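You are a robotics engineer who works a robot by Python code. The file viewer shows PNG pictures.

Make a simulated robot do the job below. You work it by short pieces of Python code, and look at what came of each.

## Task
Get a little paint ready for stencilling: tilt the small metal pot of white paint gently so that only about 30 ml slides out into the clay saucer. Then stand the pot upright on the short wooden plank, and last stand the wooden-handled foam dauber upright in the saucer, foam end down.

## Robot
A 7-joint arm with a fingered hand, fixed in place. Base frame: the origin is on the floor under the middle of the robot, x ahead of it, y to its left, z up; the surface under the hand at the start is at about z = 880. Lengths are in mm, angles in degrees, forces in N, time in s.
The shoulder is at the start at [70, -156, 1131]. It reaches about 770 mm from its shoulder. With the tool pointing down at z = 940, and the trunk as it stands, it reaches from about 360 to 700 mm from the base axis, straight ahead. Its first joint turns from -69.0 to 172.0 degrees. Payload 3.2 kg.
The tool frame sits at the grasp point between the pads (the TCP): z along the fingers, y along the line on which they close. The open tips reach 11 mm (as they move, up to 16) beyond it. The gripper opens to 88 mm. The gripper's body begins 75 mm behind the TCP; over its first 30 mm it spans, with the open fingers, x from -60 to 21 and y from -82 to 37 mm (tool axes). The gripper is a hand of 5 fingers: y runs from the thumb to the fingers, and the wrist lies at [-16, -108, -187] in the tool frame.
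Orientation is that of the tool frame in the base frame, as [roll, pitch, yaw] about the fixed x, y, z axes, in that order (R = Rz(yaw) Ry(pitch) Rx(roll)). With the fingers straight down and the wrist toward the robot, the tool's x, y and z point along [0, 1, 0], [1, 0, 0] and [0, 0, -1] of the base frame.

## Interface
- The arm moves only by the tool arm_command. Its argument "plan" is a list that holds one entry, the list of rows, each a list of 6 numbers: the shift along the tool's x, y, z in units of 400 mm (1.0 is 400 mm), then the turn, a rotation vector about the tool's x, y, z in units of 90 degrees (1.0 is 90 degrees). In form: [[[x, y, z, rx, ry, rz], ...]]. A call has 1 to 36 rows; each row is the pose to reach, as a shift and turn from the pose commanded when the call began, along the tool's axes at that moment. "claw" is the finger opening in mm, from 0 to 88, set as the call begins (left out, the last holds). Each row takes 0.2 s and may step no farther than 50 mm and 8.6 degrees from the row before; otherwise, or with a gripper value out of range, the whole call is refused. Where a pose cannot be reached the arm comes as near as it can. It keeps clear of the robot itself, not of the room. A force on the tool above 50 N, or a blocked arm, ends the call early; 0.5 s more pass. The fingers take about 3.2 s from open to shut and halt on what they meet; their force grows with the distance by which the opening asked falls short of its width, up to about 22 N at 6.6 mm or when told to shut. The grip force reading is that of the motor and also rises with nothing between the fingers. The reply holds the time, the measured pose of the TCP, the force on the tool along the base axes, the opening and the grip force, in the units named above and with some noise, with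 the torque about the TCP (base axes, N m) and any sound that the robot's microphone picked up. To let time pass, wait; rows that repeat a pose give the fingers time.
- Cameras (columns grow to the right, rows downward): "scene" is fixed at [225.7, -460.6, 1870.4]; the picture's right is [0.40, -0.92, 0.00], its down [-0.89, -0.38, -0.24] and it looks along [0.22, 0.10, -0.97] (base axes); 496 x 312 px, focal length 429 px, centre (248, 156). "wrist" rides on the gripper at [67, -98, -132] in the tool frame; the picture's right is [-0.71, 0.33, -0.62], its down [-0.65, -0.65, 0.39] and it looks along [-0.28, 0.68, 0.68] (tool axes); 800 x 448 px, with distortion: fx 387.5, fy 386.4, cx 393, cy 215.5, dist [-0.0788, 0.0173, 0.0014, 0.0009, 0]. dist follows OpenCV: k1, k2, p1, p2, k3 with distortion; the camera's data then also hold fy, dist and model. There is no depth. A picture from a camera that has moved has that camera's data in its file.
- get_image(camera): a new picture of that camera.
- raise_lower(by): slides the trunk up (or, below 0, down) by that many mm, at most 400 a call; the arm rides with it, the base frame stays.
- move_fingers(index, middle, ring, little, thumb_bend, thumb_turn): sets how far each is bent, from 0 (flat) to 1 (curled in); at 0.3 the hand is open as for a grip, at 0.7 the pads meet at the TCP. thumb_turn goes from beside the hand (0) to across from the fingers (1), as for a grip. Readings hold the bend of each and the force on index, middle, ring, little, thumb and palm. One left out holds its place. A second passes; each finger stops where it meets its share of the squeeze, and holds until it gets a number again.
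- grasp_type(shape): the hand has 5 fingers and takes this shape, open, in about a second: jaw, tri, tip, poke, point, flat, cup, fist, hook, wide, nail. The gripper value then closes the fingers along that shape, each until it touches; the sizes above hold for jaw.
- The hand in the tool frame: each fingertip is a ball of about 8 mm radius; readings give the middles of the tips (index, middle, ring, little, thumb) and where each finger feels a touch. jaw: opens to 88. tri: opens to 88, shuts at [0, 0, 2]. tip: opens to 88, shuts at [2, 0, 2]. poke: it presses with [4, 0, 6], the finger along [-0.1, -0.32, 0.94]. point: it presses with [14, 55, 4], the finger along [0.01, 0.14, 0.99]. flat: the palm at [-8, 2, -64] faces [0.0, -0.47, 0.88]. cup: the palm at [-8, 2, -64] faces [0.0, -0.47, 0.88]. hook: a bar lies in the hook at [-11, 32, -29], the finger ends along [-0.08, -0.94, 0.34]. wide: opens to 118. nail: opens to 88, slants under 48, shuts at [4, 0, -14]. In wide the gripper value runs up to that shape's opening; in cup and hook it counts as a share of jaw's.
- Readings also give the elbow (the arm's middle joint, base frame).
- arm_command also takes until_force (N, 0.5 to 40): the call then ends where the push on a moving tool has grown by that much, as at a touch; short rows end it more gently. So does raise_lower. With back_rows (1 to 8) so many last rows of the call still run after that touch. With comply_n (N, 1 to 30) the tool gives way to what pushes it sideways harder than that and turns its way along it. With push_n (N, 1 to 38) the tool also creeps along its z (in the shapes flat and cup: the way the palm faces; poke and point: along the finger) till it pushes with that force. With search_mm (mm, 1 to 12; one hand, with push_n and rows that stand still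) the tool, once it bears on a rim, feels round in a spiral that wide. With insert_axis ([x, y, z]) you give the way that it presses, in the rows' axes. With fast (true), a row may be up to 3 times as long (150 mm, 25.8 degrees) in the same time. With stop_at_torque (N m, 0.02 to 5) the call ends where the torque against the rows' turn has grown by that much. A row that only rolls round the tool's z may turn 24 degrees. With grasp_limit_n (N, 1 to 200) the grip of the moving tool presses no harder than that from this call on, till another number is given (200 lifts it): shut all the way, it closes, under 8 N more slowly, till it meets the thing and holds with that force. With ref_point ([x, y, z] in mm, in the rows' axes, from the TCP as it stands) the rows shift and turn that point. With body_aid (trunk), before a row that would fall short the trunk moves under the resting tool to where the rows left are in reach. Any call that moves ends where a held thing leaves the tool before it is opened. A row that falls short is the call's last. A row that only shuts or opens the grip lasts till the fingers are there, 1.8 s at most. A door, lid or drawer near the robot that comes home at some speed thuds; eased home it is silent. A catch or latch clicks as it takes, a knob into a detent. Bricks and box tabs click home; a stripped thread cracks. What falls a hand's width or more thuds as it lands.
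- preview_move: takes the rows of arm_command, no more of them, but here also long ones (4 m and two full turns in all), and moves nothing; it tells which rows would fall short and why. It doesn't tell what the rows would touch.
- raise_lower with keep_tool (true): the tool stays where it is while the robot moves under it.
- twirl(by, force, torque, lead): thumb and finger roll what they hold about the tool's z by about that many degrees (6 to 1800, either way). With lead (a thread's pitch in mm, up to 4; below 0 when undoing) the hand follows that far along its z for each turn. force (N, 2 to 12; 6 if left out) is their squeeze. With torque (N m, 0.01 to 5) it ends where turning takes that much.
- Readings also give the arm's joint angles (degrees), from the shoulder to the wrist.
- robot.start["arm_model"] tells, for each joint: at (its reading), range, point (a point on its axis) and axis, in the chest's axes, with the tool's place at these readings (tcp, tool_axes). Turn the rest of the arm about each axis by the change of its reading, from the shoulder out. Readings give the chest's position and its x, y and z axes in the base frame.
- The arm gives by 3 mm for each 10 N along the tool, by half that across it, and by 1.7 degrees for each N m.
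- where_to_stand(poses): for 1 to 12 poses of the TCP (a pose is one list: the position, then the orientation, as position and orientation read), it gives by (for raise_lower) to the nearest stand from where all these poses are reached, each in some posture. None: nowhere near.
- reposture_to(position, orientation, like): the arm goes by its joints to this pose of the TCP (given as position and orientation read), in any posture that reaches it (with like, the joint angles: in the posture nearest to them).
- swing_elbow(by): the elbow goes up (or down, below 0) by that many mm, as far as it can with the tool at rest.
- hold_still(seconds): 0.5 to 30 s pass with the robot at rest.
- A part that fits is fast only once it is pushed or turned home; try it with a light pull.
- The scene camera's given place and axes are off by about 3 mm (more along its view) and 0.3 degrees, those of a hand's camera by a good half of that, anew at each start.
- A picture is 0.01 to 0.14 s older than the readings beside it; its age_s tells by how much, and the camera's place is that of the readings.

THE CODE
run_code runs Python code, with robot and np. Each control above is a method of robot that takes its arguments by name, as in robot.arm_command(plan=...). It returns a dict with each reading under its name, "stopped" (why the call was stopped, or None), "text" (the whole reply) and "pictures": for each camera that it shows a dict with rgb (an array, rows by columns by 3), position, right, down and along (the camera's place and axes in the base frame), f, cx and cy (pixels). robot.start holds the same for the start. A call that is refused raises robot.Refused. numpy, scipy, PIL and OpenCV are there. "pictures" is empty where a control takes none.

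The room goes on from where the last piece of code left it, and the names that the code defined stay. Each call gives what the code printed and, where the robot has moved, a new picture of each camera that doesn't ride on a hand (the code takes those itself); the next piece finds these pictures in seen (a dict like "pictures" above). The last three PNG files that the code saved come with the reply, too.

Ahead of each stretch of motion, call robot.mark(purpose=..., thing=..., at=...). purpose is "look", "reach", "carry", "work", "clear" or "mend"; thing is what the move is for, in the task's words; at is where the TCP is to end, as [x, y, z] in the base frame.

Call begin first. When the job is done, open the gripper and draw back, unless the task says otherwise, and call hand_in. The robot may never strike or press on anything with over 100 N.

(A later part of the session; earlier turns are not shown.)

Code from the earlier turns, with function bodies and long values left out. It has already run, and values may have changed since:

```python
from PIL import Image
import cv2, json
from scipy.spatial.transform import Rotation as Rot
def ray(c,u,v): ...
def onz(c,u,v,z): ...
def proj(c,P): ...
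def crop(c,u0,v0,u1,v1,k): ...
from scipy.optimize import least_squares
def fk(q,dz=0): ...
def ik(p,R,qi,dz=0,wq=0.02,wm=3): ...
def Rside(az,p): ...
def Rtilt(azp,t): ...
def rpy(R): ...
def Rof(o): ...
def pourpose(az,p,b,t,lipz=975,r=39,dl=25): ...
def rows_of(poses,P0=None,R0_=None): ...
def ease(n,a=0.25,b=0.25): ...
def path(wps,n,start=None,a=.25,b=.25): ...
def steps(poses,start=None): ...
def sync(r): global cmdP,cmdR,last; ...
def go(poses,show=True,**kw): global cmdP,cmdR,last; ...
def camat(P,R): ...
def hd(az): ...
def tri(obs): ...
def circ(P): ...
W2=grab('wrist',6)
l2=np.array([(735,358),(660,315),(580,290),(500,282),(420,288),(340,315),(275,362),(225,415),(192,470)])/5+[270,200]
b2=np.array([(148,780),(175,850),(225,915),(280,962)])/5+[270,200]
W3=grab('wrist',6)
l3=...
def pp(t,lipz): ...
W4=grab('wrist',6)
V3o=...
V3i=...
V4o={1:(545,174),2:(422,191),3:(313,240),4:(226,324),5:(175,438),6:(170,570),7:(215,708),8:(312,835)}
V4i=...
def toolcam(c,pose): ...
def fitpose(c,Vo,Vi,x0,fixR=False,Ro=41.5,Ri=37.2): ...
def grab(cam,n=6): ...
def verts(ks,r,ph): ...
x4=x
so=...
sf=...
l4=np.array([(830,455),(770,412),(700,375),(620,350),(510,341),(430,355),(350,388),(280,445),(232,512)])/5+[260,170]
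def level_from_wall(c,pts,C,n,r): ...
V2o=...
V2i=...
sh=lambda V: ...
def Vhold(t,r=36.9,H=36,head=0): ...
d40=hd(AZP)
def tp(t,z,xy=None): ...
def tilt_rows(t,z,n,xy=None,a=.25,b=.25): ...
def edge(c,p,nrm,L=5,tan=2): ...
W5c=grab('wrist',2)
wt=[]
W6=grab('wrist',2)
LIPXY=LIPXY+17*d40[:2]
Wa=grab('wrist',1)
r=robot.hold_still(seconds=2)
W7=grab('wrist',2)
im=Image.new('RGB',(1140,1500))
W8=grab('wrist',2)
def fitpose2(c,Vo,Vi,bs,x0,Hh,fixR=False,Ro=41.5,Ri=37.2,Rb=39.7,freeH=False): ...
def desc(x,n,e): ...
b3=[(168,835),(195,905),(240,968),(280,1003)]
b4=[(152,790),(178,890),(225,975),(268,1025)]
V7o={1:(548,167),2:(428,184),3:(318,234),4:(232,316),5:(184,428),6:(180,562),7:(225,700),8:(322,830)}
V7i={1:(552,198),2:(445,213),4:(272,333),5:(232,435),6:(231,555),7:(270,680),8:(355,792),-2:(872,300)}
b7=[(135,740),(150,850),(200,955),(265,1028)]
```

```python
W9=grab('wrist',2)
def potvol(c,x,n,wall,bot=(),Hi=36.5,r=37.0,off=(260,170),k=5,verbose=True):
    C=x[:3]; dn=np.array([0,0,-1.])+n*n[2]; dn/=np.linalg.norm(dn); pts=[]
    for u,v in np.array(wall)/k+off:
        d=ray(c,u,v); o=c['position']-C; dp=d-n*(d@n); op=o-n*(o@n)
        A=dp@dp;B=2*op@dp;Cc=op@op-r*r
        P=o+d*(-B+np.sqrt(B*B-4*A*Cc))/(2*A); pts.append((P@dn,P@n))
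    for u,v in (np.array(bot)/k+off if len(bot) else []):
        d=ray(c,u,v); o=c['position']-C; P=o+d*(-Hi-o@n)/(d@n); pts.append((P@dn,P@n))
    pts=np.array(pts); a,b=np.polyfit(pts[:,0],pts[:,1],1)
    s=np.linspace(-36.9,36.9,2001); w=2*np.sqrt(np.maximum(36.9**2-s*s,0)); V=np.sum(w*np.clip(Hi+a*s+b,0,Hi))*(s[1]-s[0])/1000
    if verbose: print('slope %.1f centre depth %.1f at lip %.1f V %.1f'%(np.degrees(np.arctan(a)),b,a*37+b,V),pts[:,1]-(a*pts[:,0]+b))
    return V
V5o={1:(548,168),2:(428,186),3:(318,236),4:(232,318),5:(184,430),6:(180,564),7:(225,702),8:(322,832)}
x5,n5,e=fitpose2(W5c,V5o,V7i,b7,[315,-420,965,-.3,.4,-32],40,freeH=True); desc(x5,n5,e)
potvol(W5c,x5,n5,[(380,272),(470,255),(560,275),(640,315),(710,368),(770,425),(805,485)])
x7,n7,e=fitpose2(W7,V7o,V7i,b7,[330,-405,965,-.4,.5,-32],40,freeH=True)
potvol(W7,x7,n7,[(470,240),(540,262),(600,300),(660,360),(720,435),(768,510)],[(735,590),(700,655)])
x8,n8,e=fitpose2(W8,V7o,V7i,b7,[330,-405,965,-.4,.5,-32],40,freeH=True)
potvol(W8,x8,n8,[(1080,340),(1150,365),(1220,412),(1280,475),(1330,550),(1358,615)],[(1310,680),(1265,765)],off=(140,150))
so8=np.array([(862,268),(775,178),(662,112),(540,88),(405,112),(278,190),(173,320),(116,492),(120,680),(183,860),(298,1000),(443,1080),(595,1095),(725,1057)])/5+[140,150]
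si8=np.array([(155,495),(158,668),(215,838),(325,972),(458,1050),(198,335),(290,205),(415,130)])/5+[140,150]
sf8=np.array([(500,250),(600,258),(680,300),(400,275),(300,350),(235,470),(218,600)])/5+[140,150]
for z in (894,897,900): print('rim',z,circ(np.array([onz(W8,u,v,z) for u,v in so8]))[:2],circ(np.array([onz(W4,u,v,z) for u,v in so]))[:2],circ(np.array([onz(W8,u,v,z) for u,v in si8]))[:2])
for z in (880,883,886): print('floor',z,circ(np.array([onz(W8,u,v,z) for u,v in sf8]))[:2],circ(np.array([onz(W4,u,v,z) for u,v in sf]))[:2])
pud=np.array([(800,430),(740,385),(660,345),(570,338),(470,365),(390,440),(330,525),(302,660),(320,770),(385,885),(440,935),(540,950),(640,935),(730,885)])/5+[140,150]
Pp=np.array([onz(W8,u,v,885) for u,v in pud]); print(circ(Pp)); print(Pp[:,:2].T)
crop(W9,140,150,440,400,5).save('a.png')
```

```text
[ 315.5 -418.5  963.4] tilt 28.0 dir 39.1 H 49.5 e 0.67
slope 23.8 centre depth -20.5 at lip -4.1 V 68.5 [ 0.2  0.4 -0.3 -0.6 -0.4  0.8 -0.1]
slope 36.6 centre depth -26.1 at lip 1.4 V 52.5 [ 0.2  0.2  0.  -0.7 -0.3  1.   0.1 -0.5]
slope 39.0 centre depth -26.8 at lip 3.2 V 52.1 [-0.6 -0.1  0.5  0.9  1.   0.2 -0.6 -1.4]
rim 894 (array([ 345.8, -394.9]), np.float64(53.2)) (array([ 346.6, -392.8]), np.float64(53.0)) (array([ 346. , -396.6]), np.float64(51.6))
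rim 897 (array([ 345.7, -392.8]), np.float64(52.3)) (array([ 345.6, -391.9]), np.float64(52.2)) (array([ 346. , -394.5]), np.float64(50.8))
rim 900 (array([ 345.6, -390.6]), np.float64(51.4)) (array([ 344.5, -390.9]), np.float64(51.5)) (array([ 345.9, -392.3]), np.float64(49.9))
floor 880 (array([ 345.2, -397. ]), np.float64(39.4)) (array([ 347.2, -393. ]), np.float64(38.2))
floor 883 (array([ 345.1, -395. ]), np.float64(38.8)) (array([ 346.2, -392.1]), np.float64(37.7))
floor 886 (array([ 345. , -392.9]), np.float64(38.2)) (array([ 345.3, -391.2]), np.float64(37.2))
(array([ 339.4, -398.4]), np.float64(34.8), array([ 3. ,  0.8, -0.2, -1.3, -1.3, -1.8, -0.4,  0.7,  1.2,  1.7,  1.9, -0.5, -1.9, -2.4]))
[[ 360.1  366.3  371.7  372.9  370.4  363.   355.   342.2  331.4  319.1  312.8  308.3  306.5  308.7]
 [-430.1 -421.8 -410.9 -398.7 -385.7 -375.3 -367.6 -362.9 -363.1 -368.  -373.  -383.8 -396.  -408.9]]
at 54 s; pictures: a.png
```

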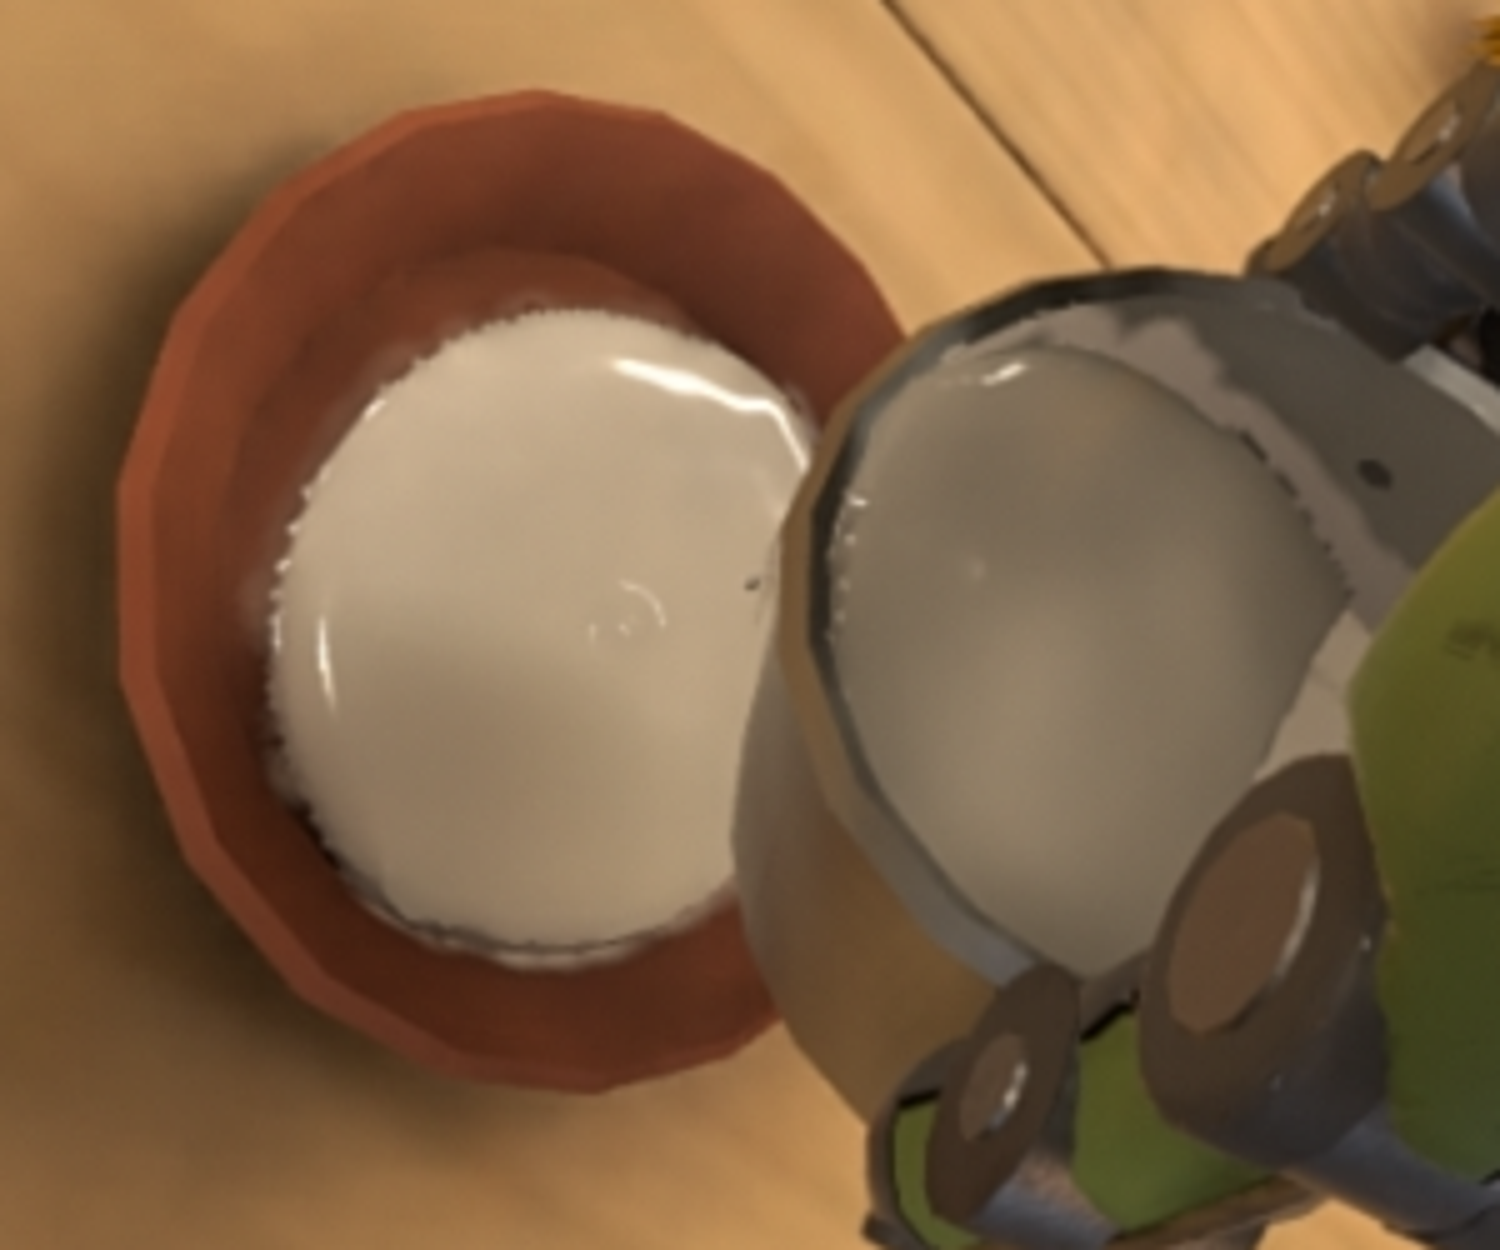

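```python
LIPXY=LIPXY+5*d40[:2]
robot.mark(purpose='work',thing='small metal pot of white paint',at=[float(v) for v in tp(49.5,936)[0]])
r=go(tilt_rows(49.5,936,7),show=False); print(r['clock'],r['position'],r['orientation'],r['joint angles'])
Wa=grab('wrist',1)
r=robot.hold_still(seconds=4); print(r['clock'],r['mean force'],r['torque'],r['finger forces'],r['touch'])
W10=grab('wrist',2)
crop(Wa,140,150,440,400,3).save('c.png')
crop(W10,140,150,440,400,5).save('b.png')
crop(W10,260,170,500,410,5).save('a.png')
```

```text
55.9 [332.0, -402.0, 963.1] [179.8, 21.3, 39.9] [35.6, 108.6, 125.2, 133.6, 48.4, 83.3, -95.8]
60.0 [-0.07, -0.05, -1.66] [0.01, 0.02, 0.02] [5.3, 6.3, 0.0, 0.1, 11.3, 0.0] [[7.6, 37.4, -6.3], [-8.5, 36.6, 5.3], None, None, [-2.2, -41.5, 2.0]]
at 60 s; pictures: scene, c.png, b.png, a.png
```

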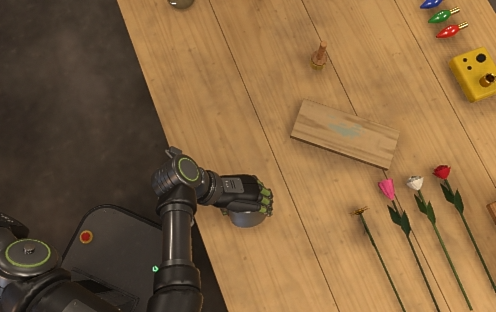

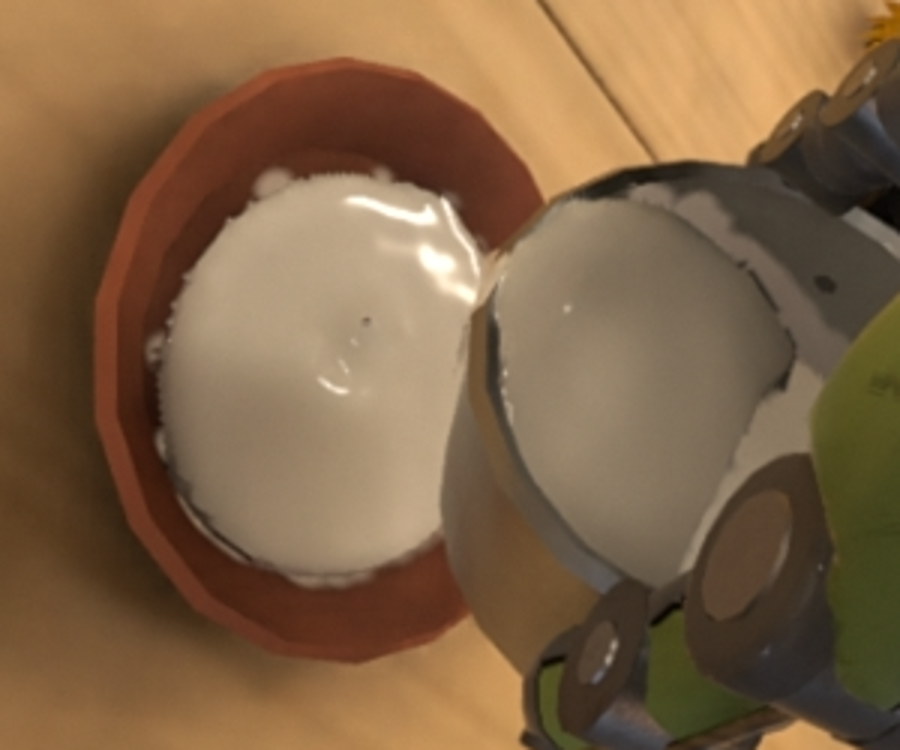

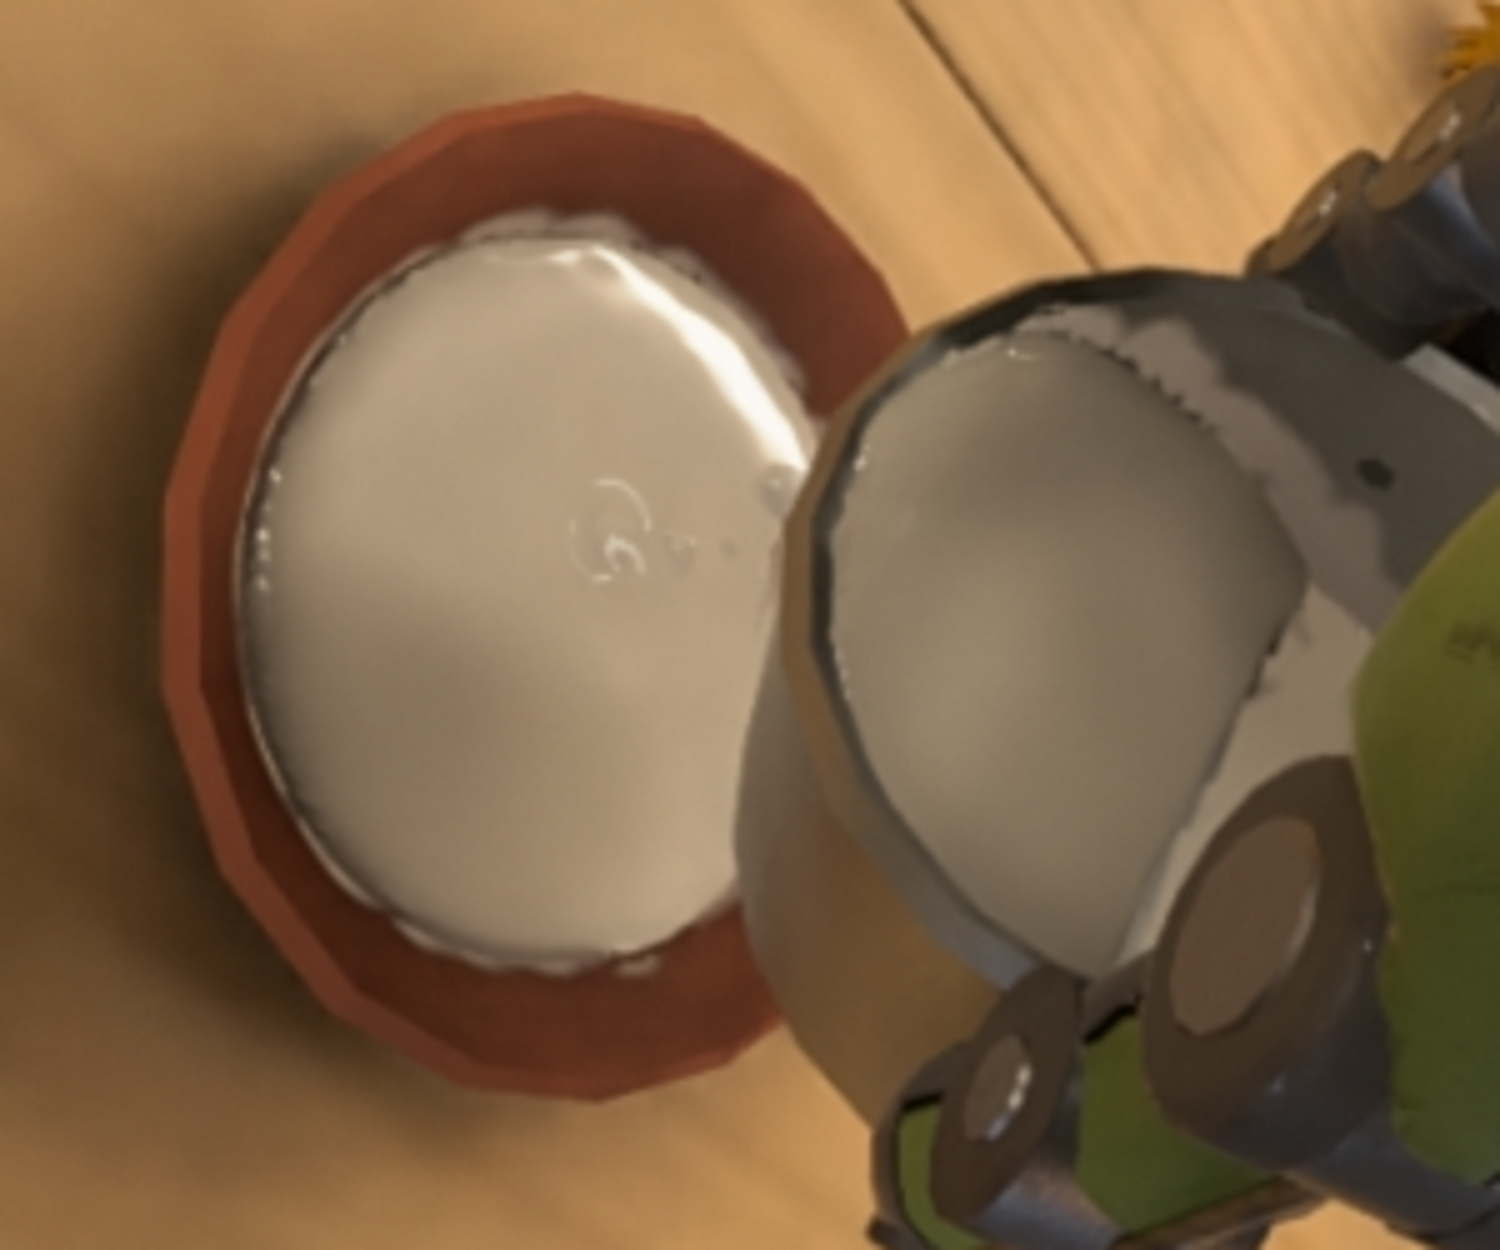

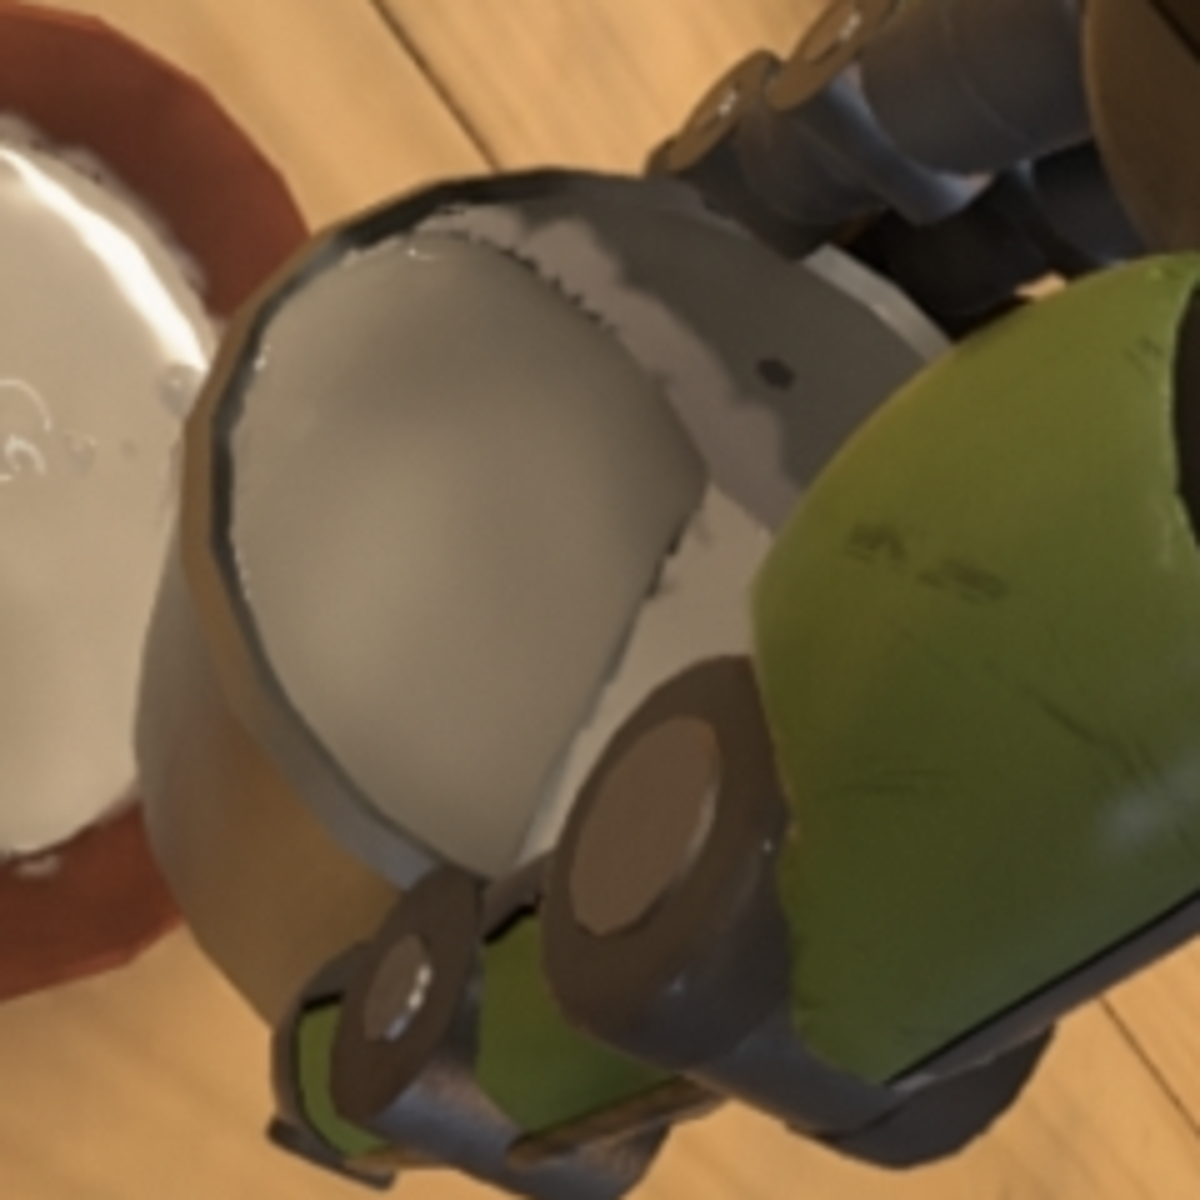

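```python
W11=grab('wrist',2)
x10,n10,e=fitpose2(W10,V7o,V7i,b7,[330,-405,965,-.4,.5,-32],40,freeH=True); desc(x10,n10,e)
print('bottom junction',level_from_wall(W10,np.array([(710,482),(740,505),(770,533)])/5+[260,170],x10[:3],n10,37).T)
for Hi in (36.5,38):
    potvol(W5c,x5,n5,[(380,272),(470,255),(560,275),(640,315),(710,368),(770,425),(805,485)],Hi=Hi)
    potvol(W10,x10,n10,[(450,236),(520,262),(580,305),(640,370),(680,425),(705,470)],[(675,545),(635,620),(595,705),(550,790),(515,865)],Hi=Hi)
so10=np.array([(880,275),(803,187),(698,118),(580,92),(447,115),(322,192),(222,320),(163,497),(160,688),(222,870),(325,1010),(460,1087),(600,1102),(725,1066)])/5+[140,150]
p10=np.array([(810,430),(770,355),(700,285),(620,243),(520,237),(430,255),(350,318),(285,405),(248,520),(243,640),(270,760),(320,850),(390,915),(480,955),(580,963),(670,940),(735,893)])/5+[140,150]
for zr in (896,898):
    c_,r_,_=circ(np.array([onz(W10,u,v,zr) for u,v in so10])); c8,r8,_=circ(np.array([onz(W8,u,v,zr) for u,v in so8])); c4,r4,_=circ(np.array([onz(W4,u,v,zr) for u,v in so]))
    def lev(c,pts,cen):
        s=least_squares(lambda x:[np.linalg.norm(onz(c,u,v,x[0])[:2]-cen)-x[1] for u,v in pts],[888,40]); return s.x,round(float(np.std(s.fun)),2)
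    print(zr,c_,r_,'paint',lev(W10,p10,c_),'floor W8',lev(W8,sf8,c8),'floor W4',lev(W4,sf,c4))
    so6=np.array([(628,238),(588,168),(528,110),(458,72),(373,54),(288,62),(205,108),(137,182),(101,290),(102,402),(142,512),(217,600),(313,650),(415,663),(505,643)])/3+[100,130]
    sf6=np.array([(553,320),(525,255),(470,195),(415,162),(355,155),(280,165),(215,215),(180,290),(175,370),(200,460),(260,535),(340,572)])/3+[100,130]
    c6,r6,_=circ(np.array([onz(W6,u,v,zr) for u,v in so6])); print('  W6',c6,r6,lev(W6,sf6,c6))
crop(W11,140,150,440,400,5).save('b.png')
```

```text
[ 338.4 -399.7  965. ] tilt 44.5 dir 39.5 H 49.6 e 0.61
bottom junction [[942.4 945.4 948.6]
 [-38.7 -38.6 -38.5]]
slope 23.8 centre depth -20.5 at lip -4.1 V 68.5 [ 0.2  0.4 -0.3 -0.6 -0.4  0.8 -0.1]
slope 43.5 centre depth -31.7 at lip 3.4 V 42.8 [ 0.2  0.  -0.1 -0.2  0.1  0.   1.   0.3  0.1 -0.6 -0.8]
slope 23.8 centre depth -20.5 at lip -4.1 V 74.9 [ 0.2  0.4 -0.3 -0.6 -0.4  0.8 -0.1]
slope 44.6 centre depth -32.5 at lip 4.0 V 45.9 [-0.2 -0.1  0.1  0.3  0.9  1.   0.7 -0.1 -0.4 -1.1 -1.3]
896 [ 347.  -391.1] 52.3 paint (array([886.2,  39.3]), 0.56) floor W8 (array([884.8,  37.9]), 0.21) floor W4 (array([883.6,  37.7]), 0.39)
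  W6 [ 346.  -391.2] 52.4 (array([882.6,  37.7]), 0.6)
898 [ 347.1 -389.4] 51.6 paint (array([888.3,  38.8]), 0.55) floor W8 (array([886.9,  37.4]), 0.2) floor W4 (array([885.7,  37.3]), 0.38)
  W6 [ 345.8 -389.9] 51.8 (array([884.7,  37.2]), 0.59)
at 63 s; pictures: b.png
```

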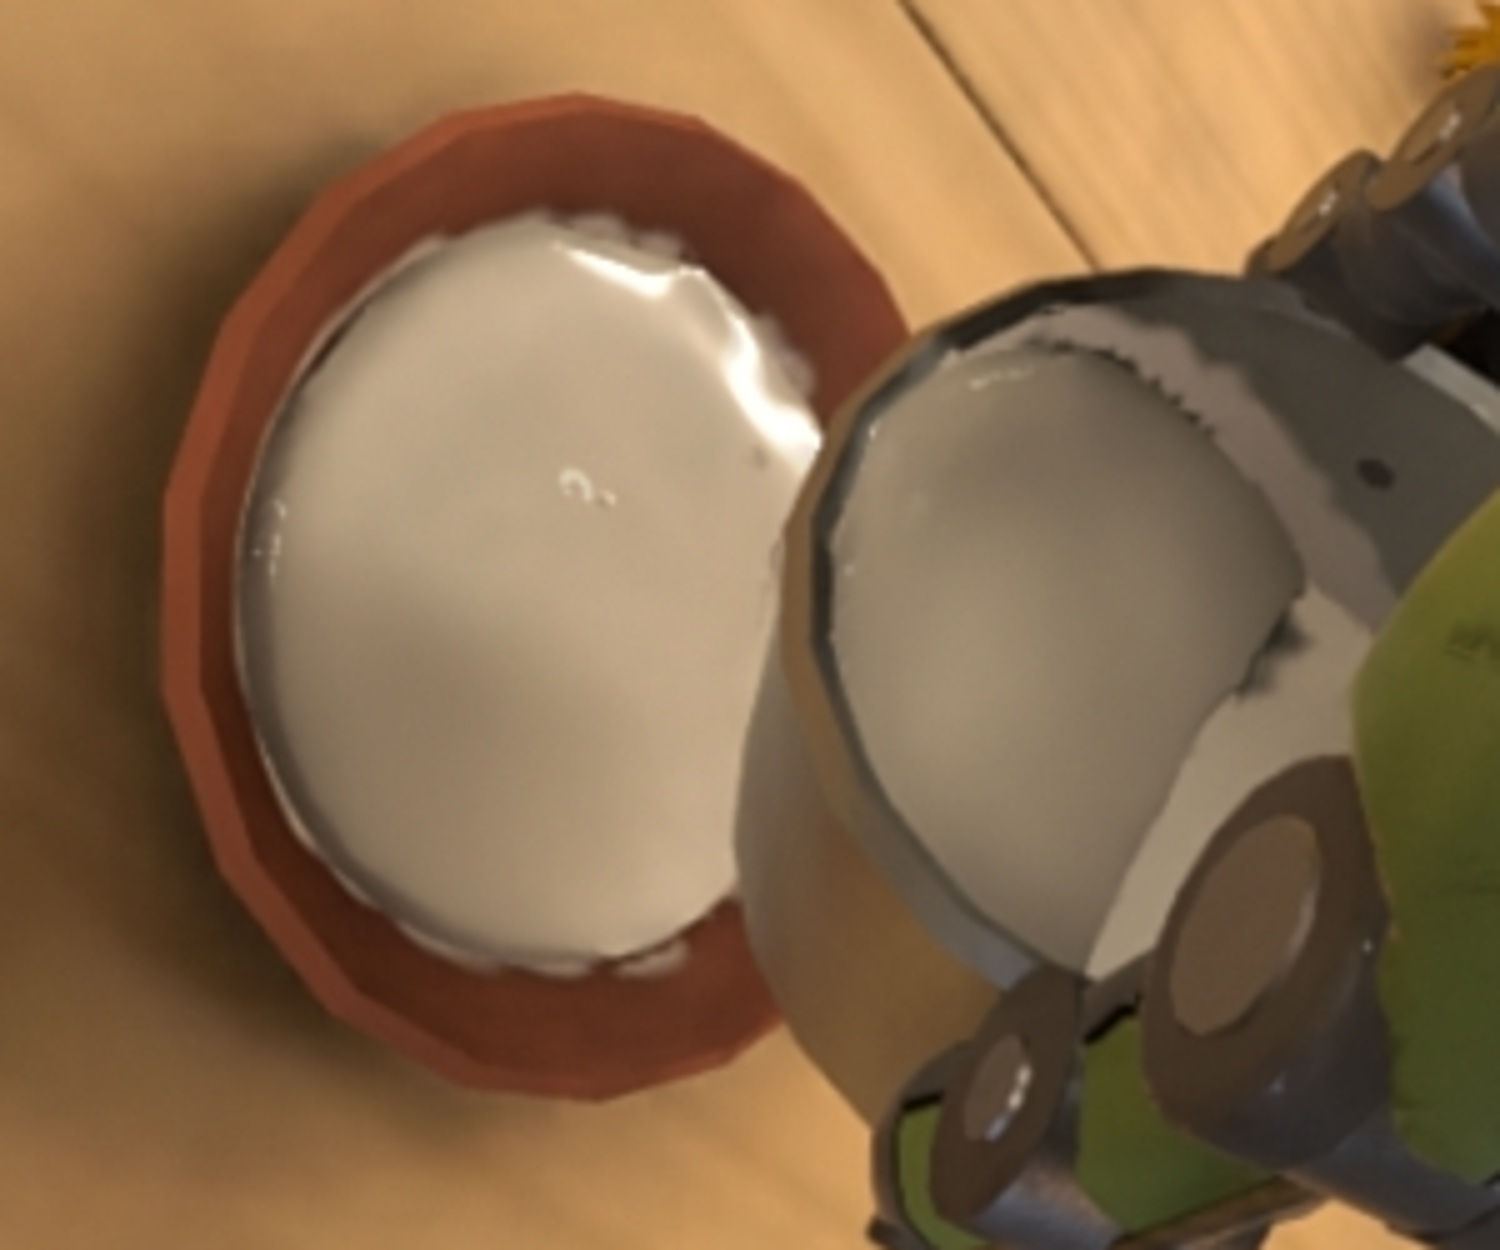

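```python
W12=grab('wrist',1)
robot.mark(purpose='work',thing='small metal pot of white paint',at=[float(v) for v in tp(4,957,LIPXY-8*d40[:2])[0]])
r=go(tilt_rows(4,957,13,xy=LIPXY-8*d40[:2]),show=False); print(r['clock'],r['position'],r['orientation'],r['joint angles'])
Wa=grab('wrist',1)
r=robot.hold_still(seconds=12); print(r['text'])
W13=grab('wrist',4); W13_pose=(np.array(r['position']),Rof(r['orientation']))
im=Image.new('RGB',(1800,750)); im.paste(crop(W12,140,150,440,400,3),(0,0)); im.paste(crop(Wa,200,180,500,430,3),(900,0)); im.save('c.png')
crop(W13,180,180,480,430,5).save('b.png')
crop(W13,260,170,500,410,5).save('a.png')
```

```text
69.4 [319.2, -412.8, 952.9] [-179.9, -23.9, 40.0] [54.4, 136.1, 88.4, 134.3, 41.5, 17.6, -81.9]
clock: 81.5
position: [318.9, -412.8, 953.0]
orientation: [-179.9, -23.9, 40.0]
contact_force: [0.0, 0.5, -1.1]
mean force: [0.02, 0.0, -1.7]
torque: [0.02, 0.03, 0.01]
opening: 79.6
gripper_force: 14.8
shape: wide
bend: [0.35, 0.38, 0.42, 0.44, 0.32, 0.99]
finger forces: [5.0, 6.9, 0.2, 0.1, 11.6, 0.1]
fingertips: [[7.7, 44.5, -0.1], [-9.9, 42.8, 4.3], [-27.2, 38.9, 0.4], [-45.0, 37.6, -15.8], [-0.5, -45.7, 2.3]]
touch: [[6.8, 38.6, -5.5], [-8.2, 38.0, 5.7], -, -, [-4.0, -41.5, 1.7]]
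joint angles: [54.3, 136.1, 88.5, 134.3, 41.5, 17.7, -82.0]
elbow: [-57.9, -347.4, 1298.4]
trunk travel left (down, up): [-832.0, 8.0]
chest position: [-1.5, -2.6, 1207.2]
chest axes: [[1.0, 0.0, 0.0004], [0.0, 1.0, 0.0021], [-0.0004, -0.0021, 1.0]]
at 81 s; pictures: scene, c.png, b.png, a.png
```

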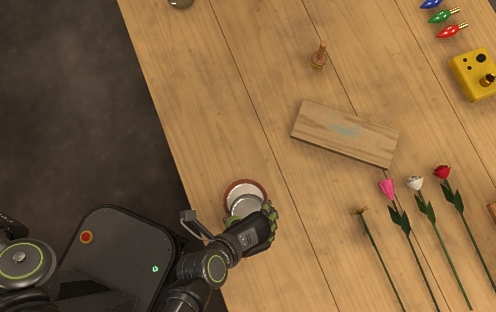

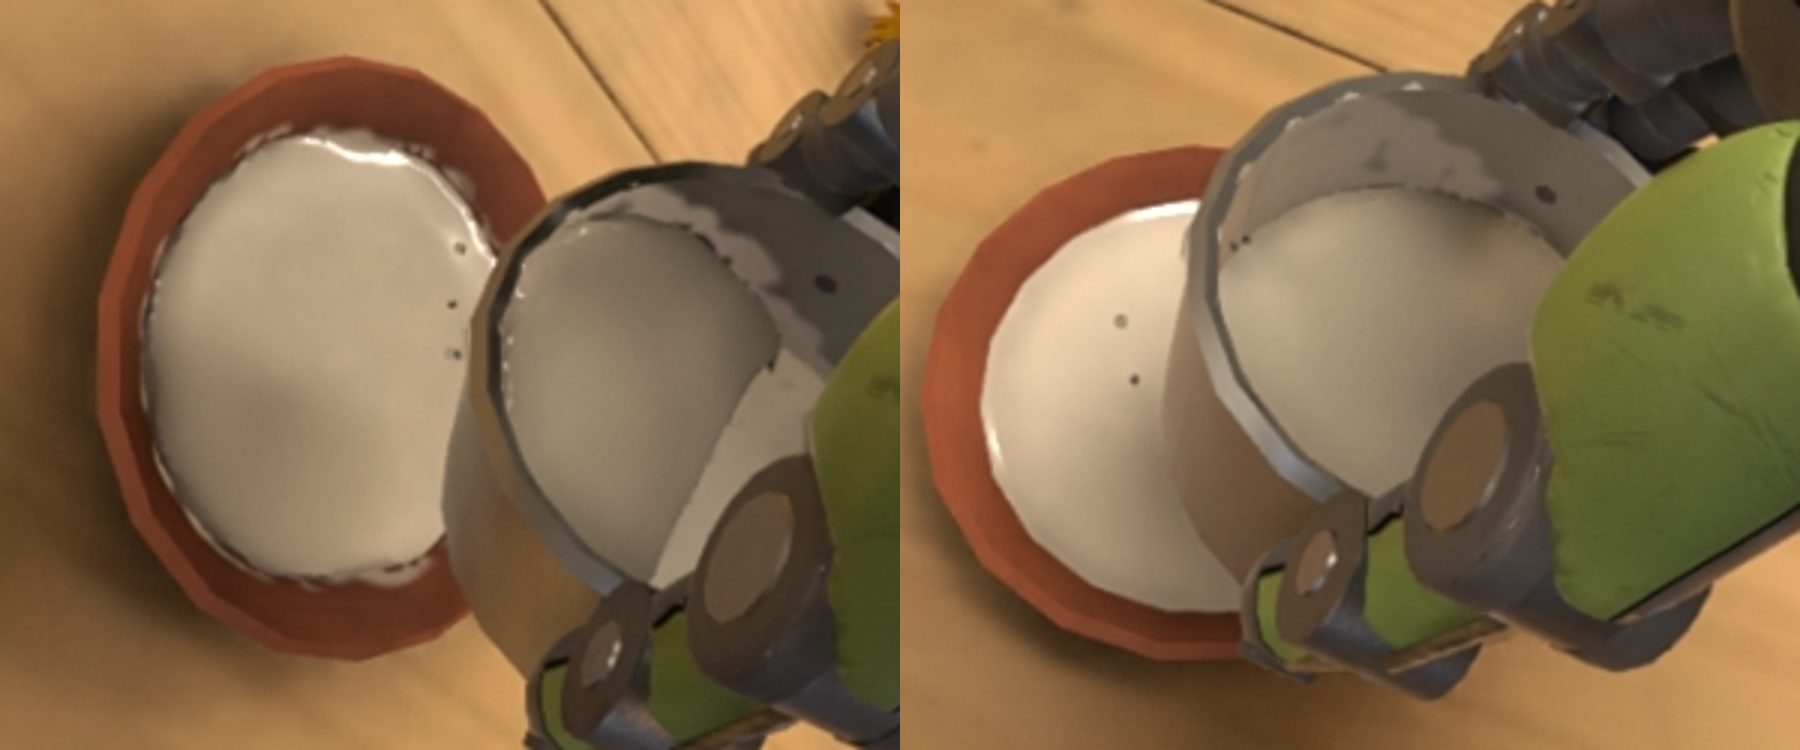

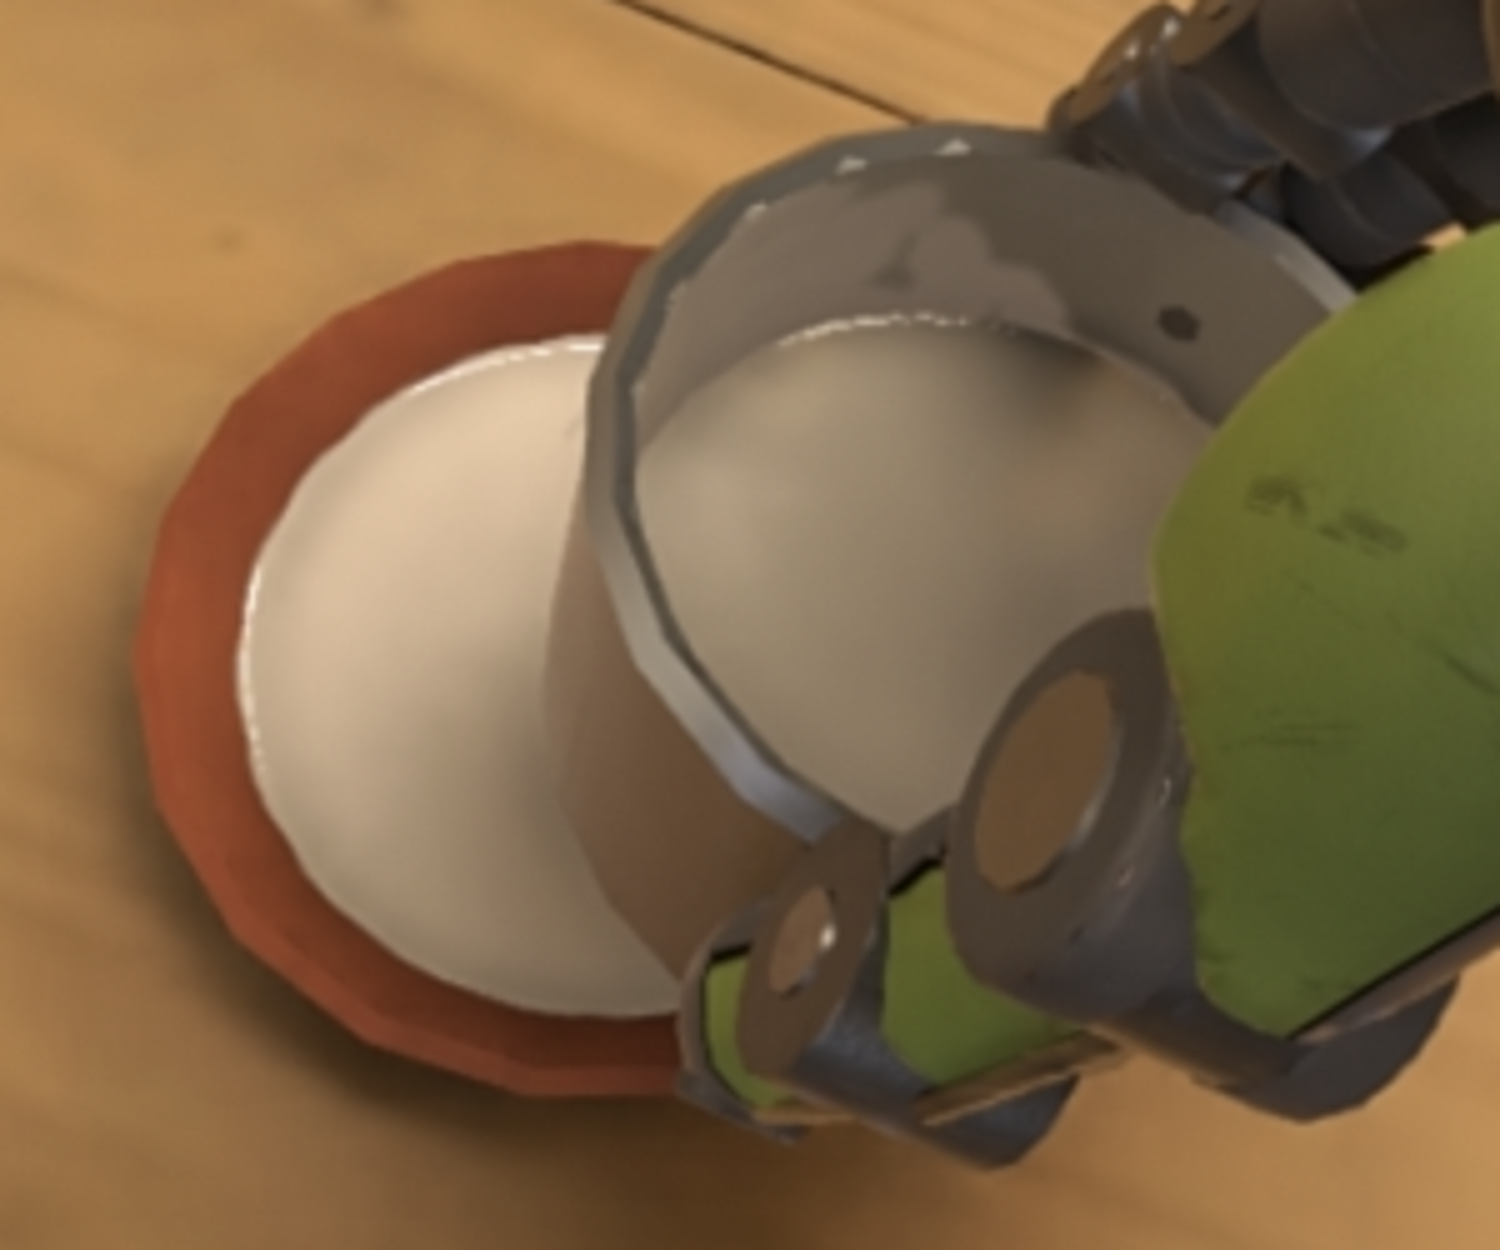

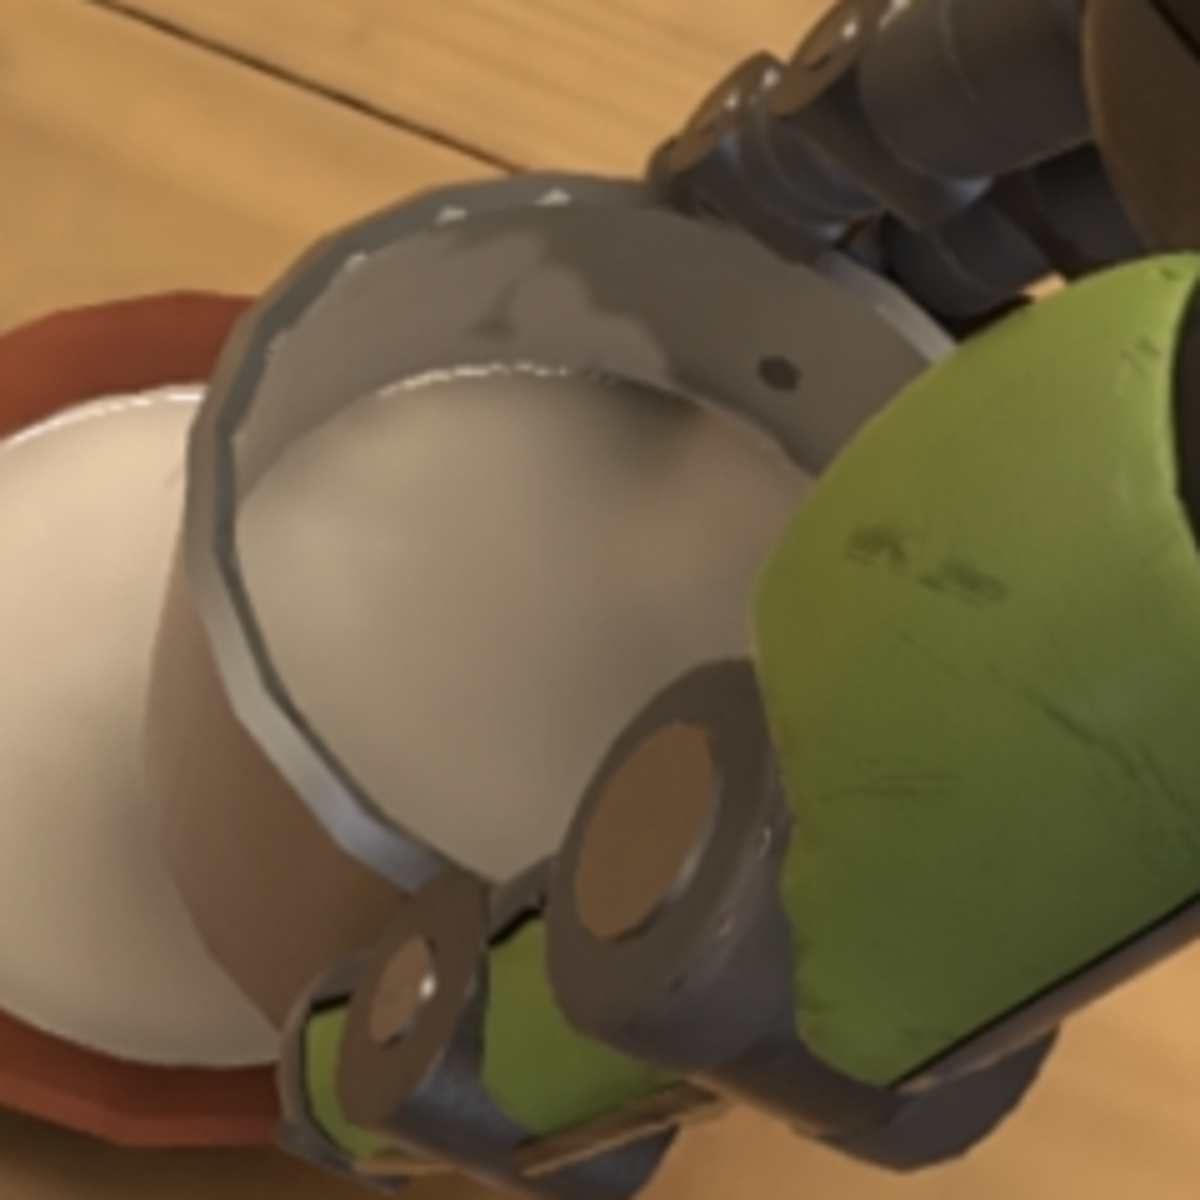

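```python
np.set_printoptions(precision=2)
V13o={1:(552,171),2:(435,187),3:(326,237),4:(240,318),5:(189,432),6:(184,566),7:(229,705),8:(326,835)}
V13i={1:(555,203),2:(448,219),3:(350,263),4:(274,338),5:(235,440),6:(235,560),7:(274,685),8:(360,797),-2:(875,305)}
b13=[(145,740),(160,850),(207,955),(275,1028)]
x13,n13,e=fitpose2(W13,V13o,V13i,b13,[320,-412,960,0,0,-32],40,freeH=True); desc(x13,n13,e)
l13=np.array([(812,475),(760,430),(690,395),(610,372),(520,363),(440,370),(370,392),(300,437),(250,487)])/5+[260,170]
print(level_from_wall(W13,l13,x13[:3],n13,37).T)
so13=np.array([(585,240),(455,260),(335,313),(232,402),(162,522),(133,660),(155,800),(232,935),(360,1040),(525,1093)])/5+[180,180]
p13=np.array([(600,333),(490,347),(385,398),(305,470),(252,570),(237,680),(258,790),(320,895),(425,975),(550,1013),(670,1015)])/5+[180,180]
def refine(c,pts,L=2.5):
    cen=pts.mean(0); out=[]
    for i,p in enumerate(pts):
        t=pts[min(i+1,len(pts)-1)]-pts[max(i-1,0)]; n=np.array([t[1],-t[0]]); n/=np.linalg.norm(n)
        s,g=edge(c,p,n,L,1); out.append(p+s*n)
    return np.array(out)
def dense(pts,k=4):
    return np.array([pts[i]+(pts[i+1]-pts[i])*(j+.5)/k for i in range(len(pts)-1) for j in range(k)])
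zr=897
for nm,c,so_,in_ in (('paint13',W13,so13,p13),('floor4',W4,so,sf),('floor6',W6,so6,sf6),('floor8',W8,so8,sf8[[2,1,0,3,4,5,6]])):
    a=refine(c,dense(so_)); b=refine(c,dense(in_))
    c_,r_,res=circ(np.array([onz(c,u,v,zr) for u,v in a]))
    s=least_squares(lambda x:[np.linalg.norm(onz(c,u,v,x[0])[:2]-c_)-x[1] for u,v in b],[888,40],loss='soft_l1',f_scale=.3)
    print(nm,c_,r_,res.std().round(2),'z,r',s.x,np.std(s.fun).round(2))
si13=np.array([(545,1070),(390,1020),(265,920),(190,795)])/5+[180,180]
c_,r_,res=circ(np.array([onz(W13,u,v,zr) for u,v in so13])); print(r_,[np.linalg.norm(onz(W13,u,v,zr)[:2]-c_).round(1) for u,v in si13])
c_,r_,res=circ(np.array([onz(W8,u,v,zr) for u,v in so8])); print(r_,[np.linalg.norm(onz(W8,u,v,zr)[:2]-c_).round(1) for u,v in si8])
```

```text
[ 322.4  -415.35  956.23] tilt 0.6 dir -100.0 H 48.5 e 0.57
[[930.12 930.18 929.19 928.23 927.71 927.84 928.05 927.82 928.96]
 [-25.78 -25.75 -26.8  -27.84 -28.47 -28.43 -28.3  -28.61 -27.54]]
paint13 [ 347.46 -392.92] 51.8 0.16 z,r [890.11  42.18] 0.15
floor4 [ 345.67 -391.72] 51.7 0.17 z,r [884.07  37.35] 0.25
floor6 [ 346.   -390.88] 51.8 0.17 z,r [883.89  37.33] 0.77
floor8 [ 345.77 -392.93] 52.0 0.17 z,r [884.36  37.46] 0.3
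52.3 [np.float64(49.8), np.float64(49.7), np.float64(49.4), np.float64(49.2)]
52.3 [np.float64(48.9), np.float64(48.9), np.float64(49.2), np.float64(49.3), np.float64(49.6), np.float64(49.6), np.float64(50.2), np.float64(50.2)]
at 81 s; pictures: none, as the robot has not moved
```

```python
def Rv(x): return Rot.from_rotvec([x[3],x[4],0]).as_matrix()
def ring(x,r,h,ks): return (verts(ks,r,x[5])+[0,0,h])@Rv(x).T+x[:3]
def meas(c,x,r,h,ks,L=2.0,gmin=3):
    out=[]
    for k in ks:
        a,b=proj(c,ring(x,r,h,[k,k+1])); t=(b-a)/np.linalg.norm(b-a); n=np.array([t[1],-t[0]])
        for f in (.2,.4,.6,.8):
            p=a+(b-a)*f; s,g=edge(c,p,n,L,2)
            if g>gmin and abs(s)<L-.05: out.append((k,)+tuple(p+s*n))
    return np.array(out)
def eres(c,x,r,h,m):
    if len(m)==0: return np.zeros(0)
    a=proj(c,ring(x,r,h,m[:,0])); b=proj(c,ring(x,r,h,m[:,0]+1)); t=b-a; t/=np.linalg.norm(t,axis=1)[:,None]
    return t[:,0]*(m[:,2]-a[:,1])-t[:,1]*(m[:,1]-a[:,0])
x2,_=fitpose(W2,sh(V2o),sh(V2i),[291,-582,920,0,0,-85],True); x3,_=fitpose(W3,V3o,V3i,[291,-582,920,0,0,-85])
res_={}
for nm,c,x,l in (('W2',W2,x2,l2),('W3',W3,x3,l3),('W4',W4,x4,l4),('W13',W13,x13[:6],l13)):
    x=np.r_[x,37.2]
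    for it in range(2):
        mo=meas(c,x,41.5,0,range(-1,9) if nm=='W2' else range(1,9)); mi=meas(c,x,x[6],0,list(range(-2,9)) if nm=='W2' else [-2]+list(range(0,9)))
        s=least_squares(lambda y:np.r_[eres(c,y,41.5,0,mo),eres(c,y,y[6],0,mi)],x,loss='soft_l1',f_scale=.3); x=s.x
    n=Rv(x)[:,2]; lr=refine(c,dense(l,2),1.5); lv=level_from_wall(c,lr,x[:3],n,x[6]*.992)
    print(nm,x[:3],'tilt %.1f dir %.0f Ri %.2f'%(np.degrees(np.arccos(n[2])),np.degrees(np.arctan2(n[1],n[0])),x[6]),np.std(s.fun).round(2),len(s.fun)); print('   lev',lv[:,1],'\n   z-C',lv[:,0]-x[2])
    res_[nm]=x
    if nm in('W3','W13'):
        k=6; im=np.array(crop(c,270,190,470,390,k)); 
        for rr,h in ((41.5,0),(x[6],0),(41.5,-42.5)):
            for p in proj(c,ring(x,rr,h,range(20))): cv2.circle(im,tuple(np.round((p-[270,190])*k).astype(int)),3,(0,255,255) if h else (255,0,0),-1)
        Image.fromarray(im).save(nm+'.png')
```

```text
W2 [ 289.37 -584.4   917.74] tilt 0.1 dir 28 Ri 37.42 0.11 84
   lev [-21.5  -21.68 -21.96 -22.01 -21.92 -22.03 -21.81 -22.03 -21.64 -22.05 -22.13 -22.42 -21.48 -21.99 -21.01 -22.03] 
   z-C [-21.45 -21.63 -21.92 -21.98 -21.9  -22.02 -21.8  -22.03 -21.65 -22.07 -22.16 -22.45 -21.52 -22.04 -21.06 -22.08]
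W3 [ 291.31 -582.13  919.64] tilt 0.2 dir 14 Ri 37.45 0.28 71
   lev [-22.33 -21.88 -21.92 -22.   -21.87 -21.78 -21.92 -21.59 -21.65 -21.64 -21.68 -21.86 -21.96 -22.   -21.45 -21.71 -21.32 -21.65] 
   z-C [-22.23 -21.79 -21.85 -21.94 -21.83 -21.76 -21.91 -21.6  -21.67 -21.68 -21.74 -21.93 -22.05 -22.1  -21.56 -21.83 -21.46 -21.8 ]
W4 [ 313.24 -421.49  963.68] tilt 13.8 dir 29 Ri 37.38 0.24 67
   lev [-21.63 -21.62 -21.71 -21.43 -21.77 -21.45 -21.81 -20.97 -21.19 -20.82 -21.78 -21.29 -21.73 -21.39 -21.94 -21.42] 
   z-C [-19.68 -20.62 -21.69 -22.43 -23.77 -24.48 -25.92 -26.29 -27.37 -27.66 -29.11 -29.09 -29.79 -29.6  -30.12 -29.43]
W13 [ 320.08 -414.04  960.7 ] tilt 2.9 dir -50 Ri 37.42 0.36 68
   lev [-25.71 -24.76 -24.63 -24.63 -26.02 -26.   -25.8  -26.87 -26.09 -26.14 -26.07 -26.26 -26.73 -27.47 -26.91 -27.54] 
   z-C [-27.45 -26.55 -26.45 -26.48 -27.85 -27.79 -27.52 -28.48 -27.57 -27.47 -27.24 -27.26 -27.55 -28.08 -27.29 -27.73]
at 81 s; pictures: W3.png, W13.png
```

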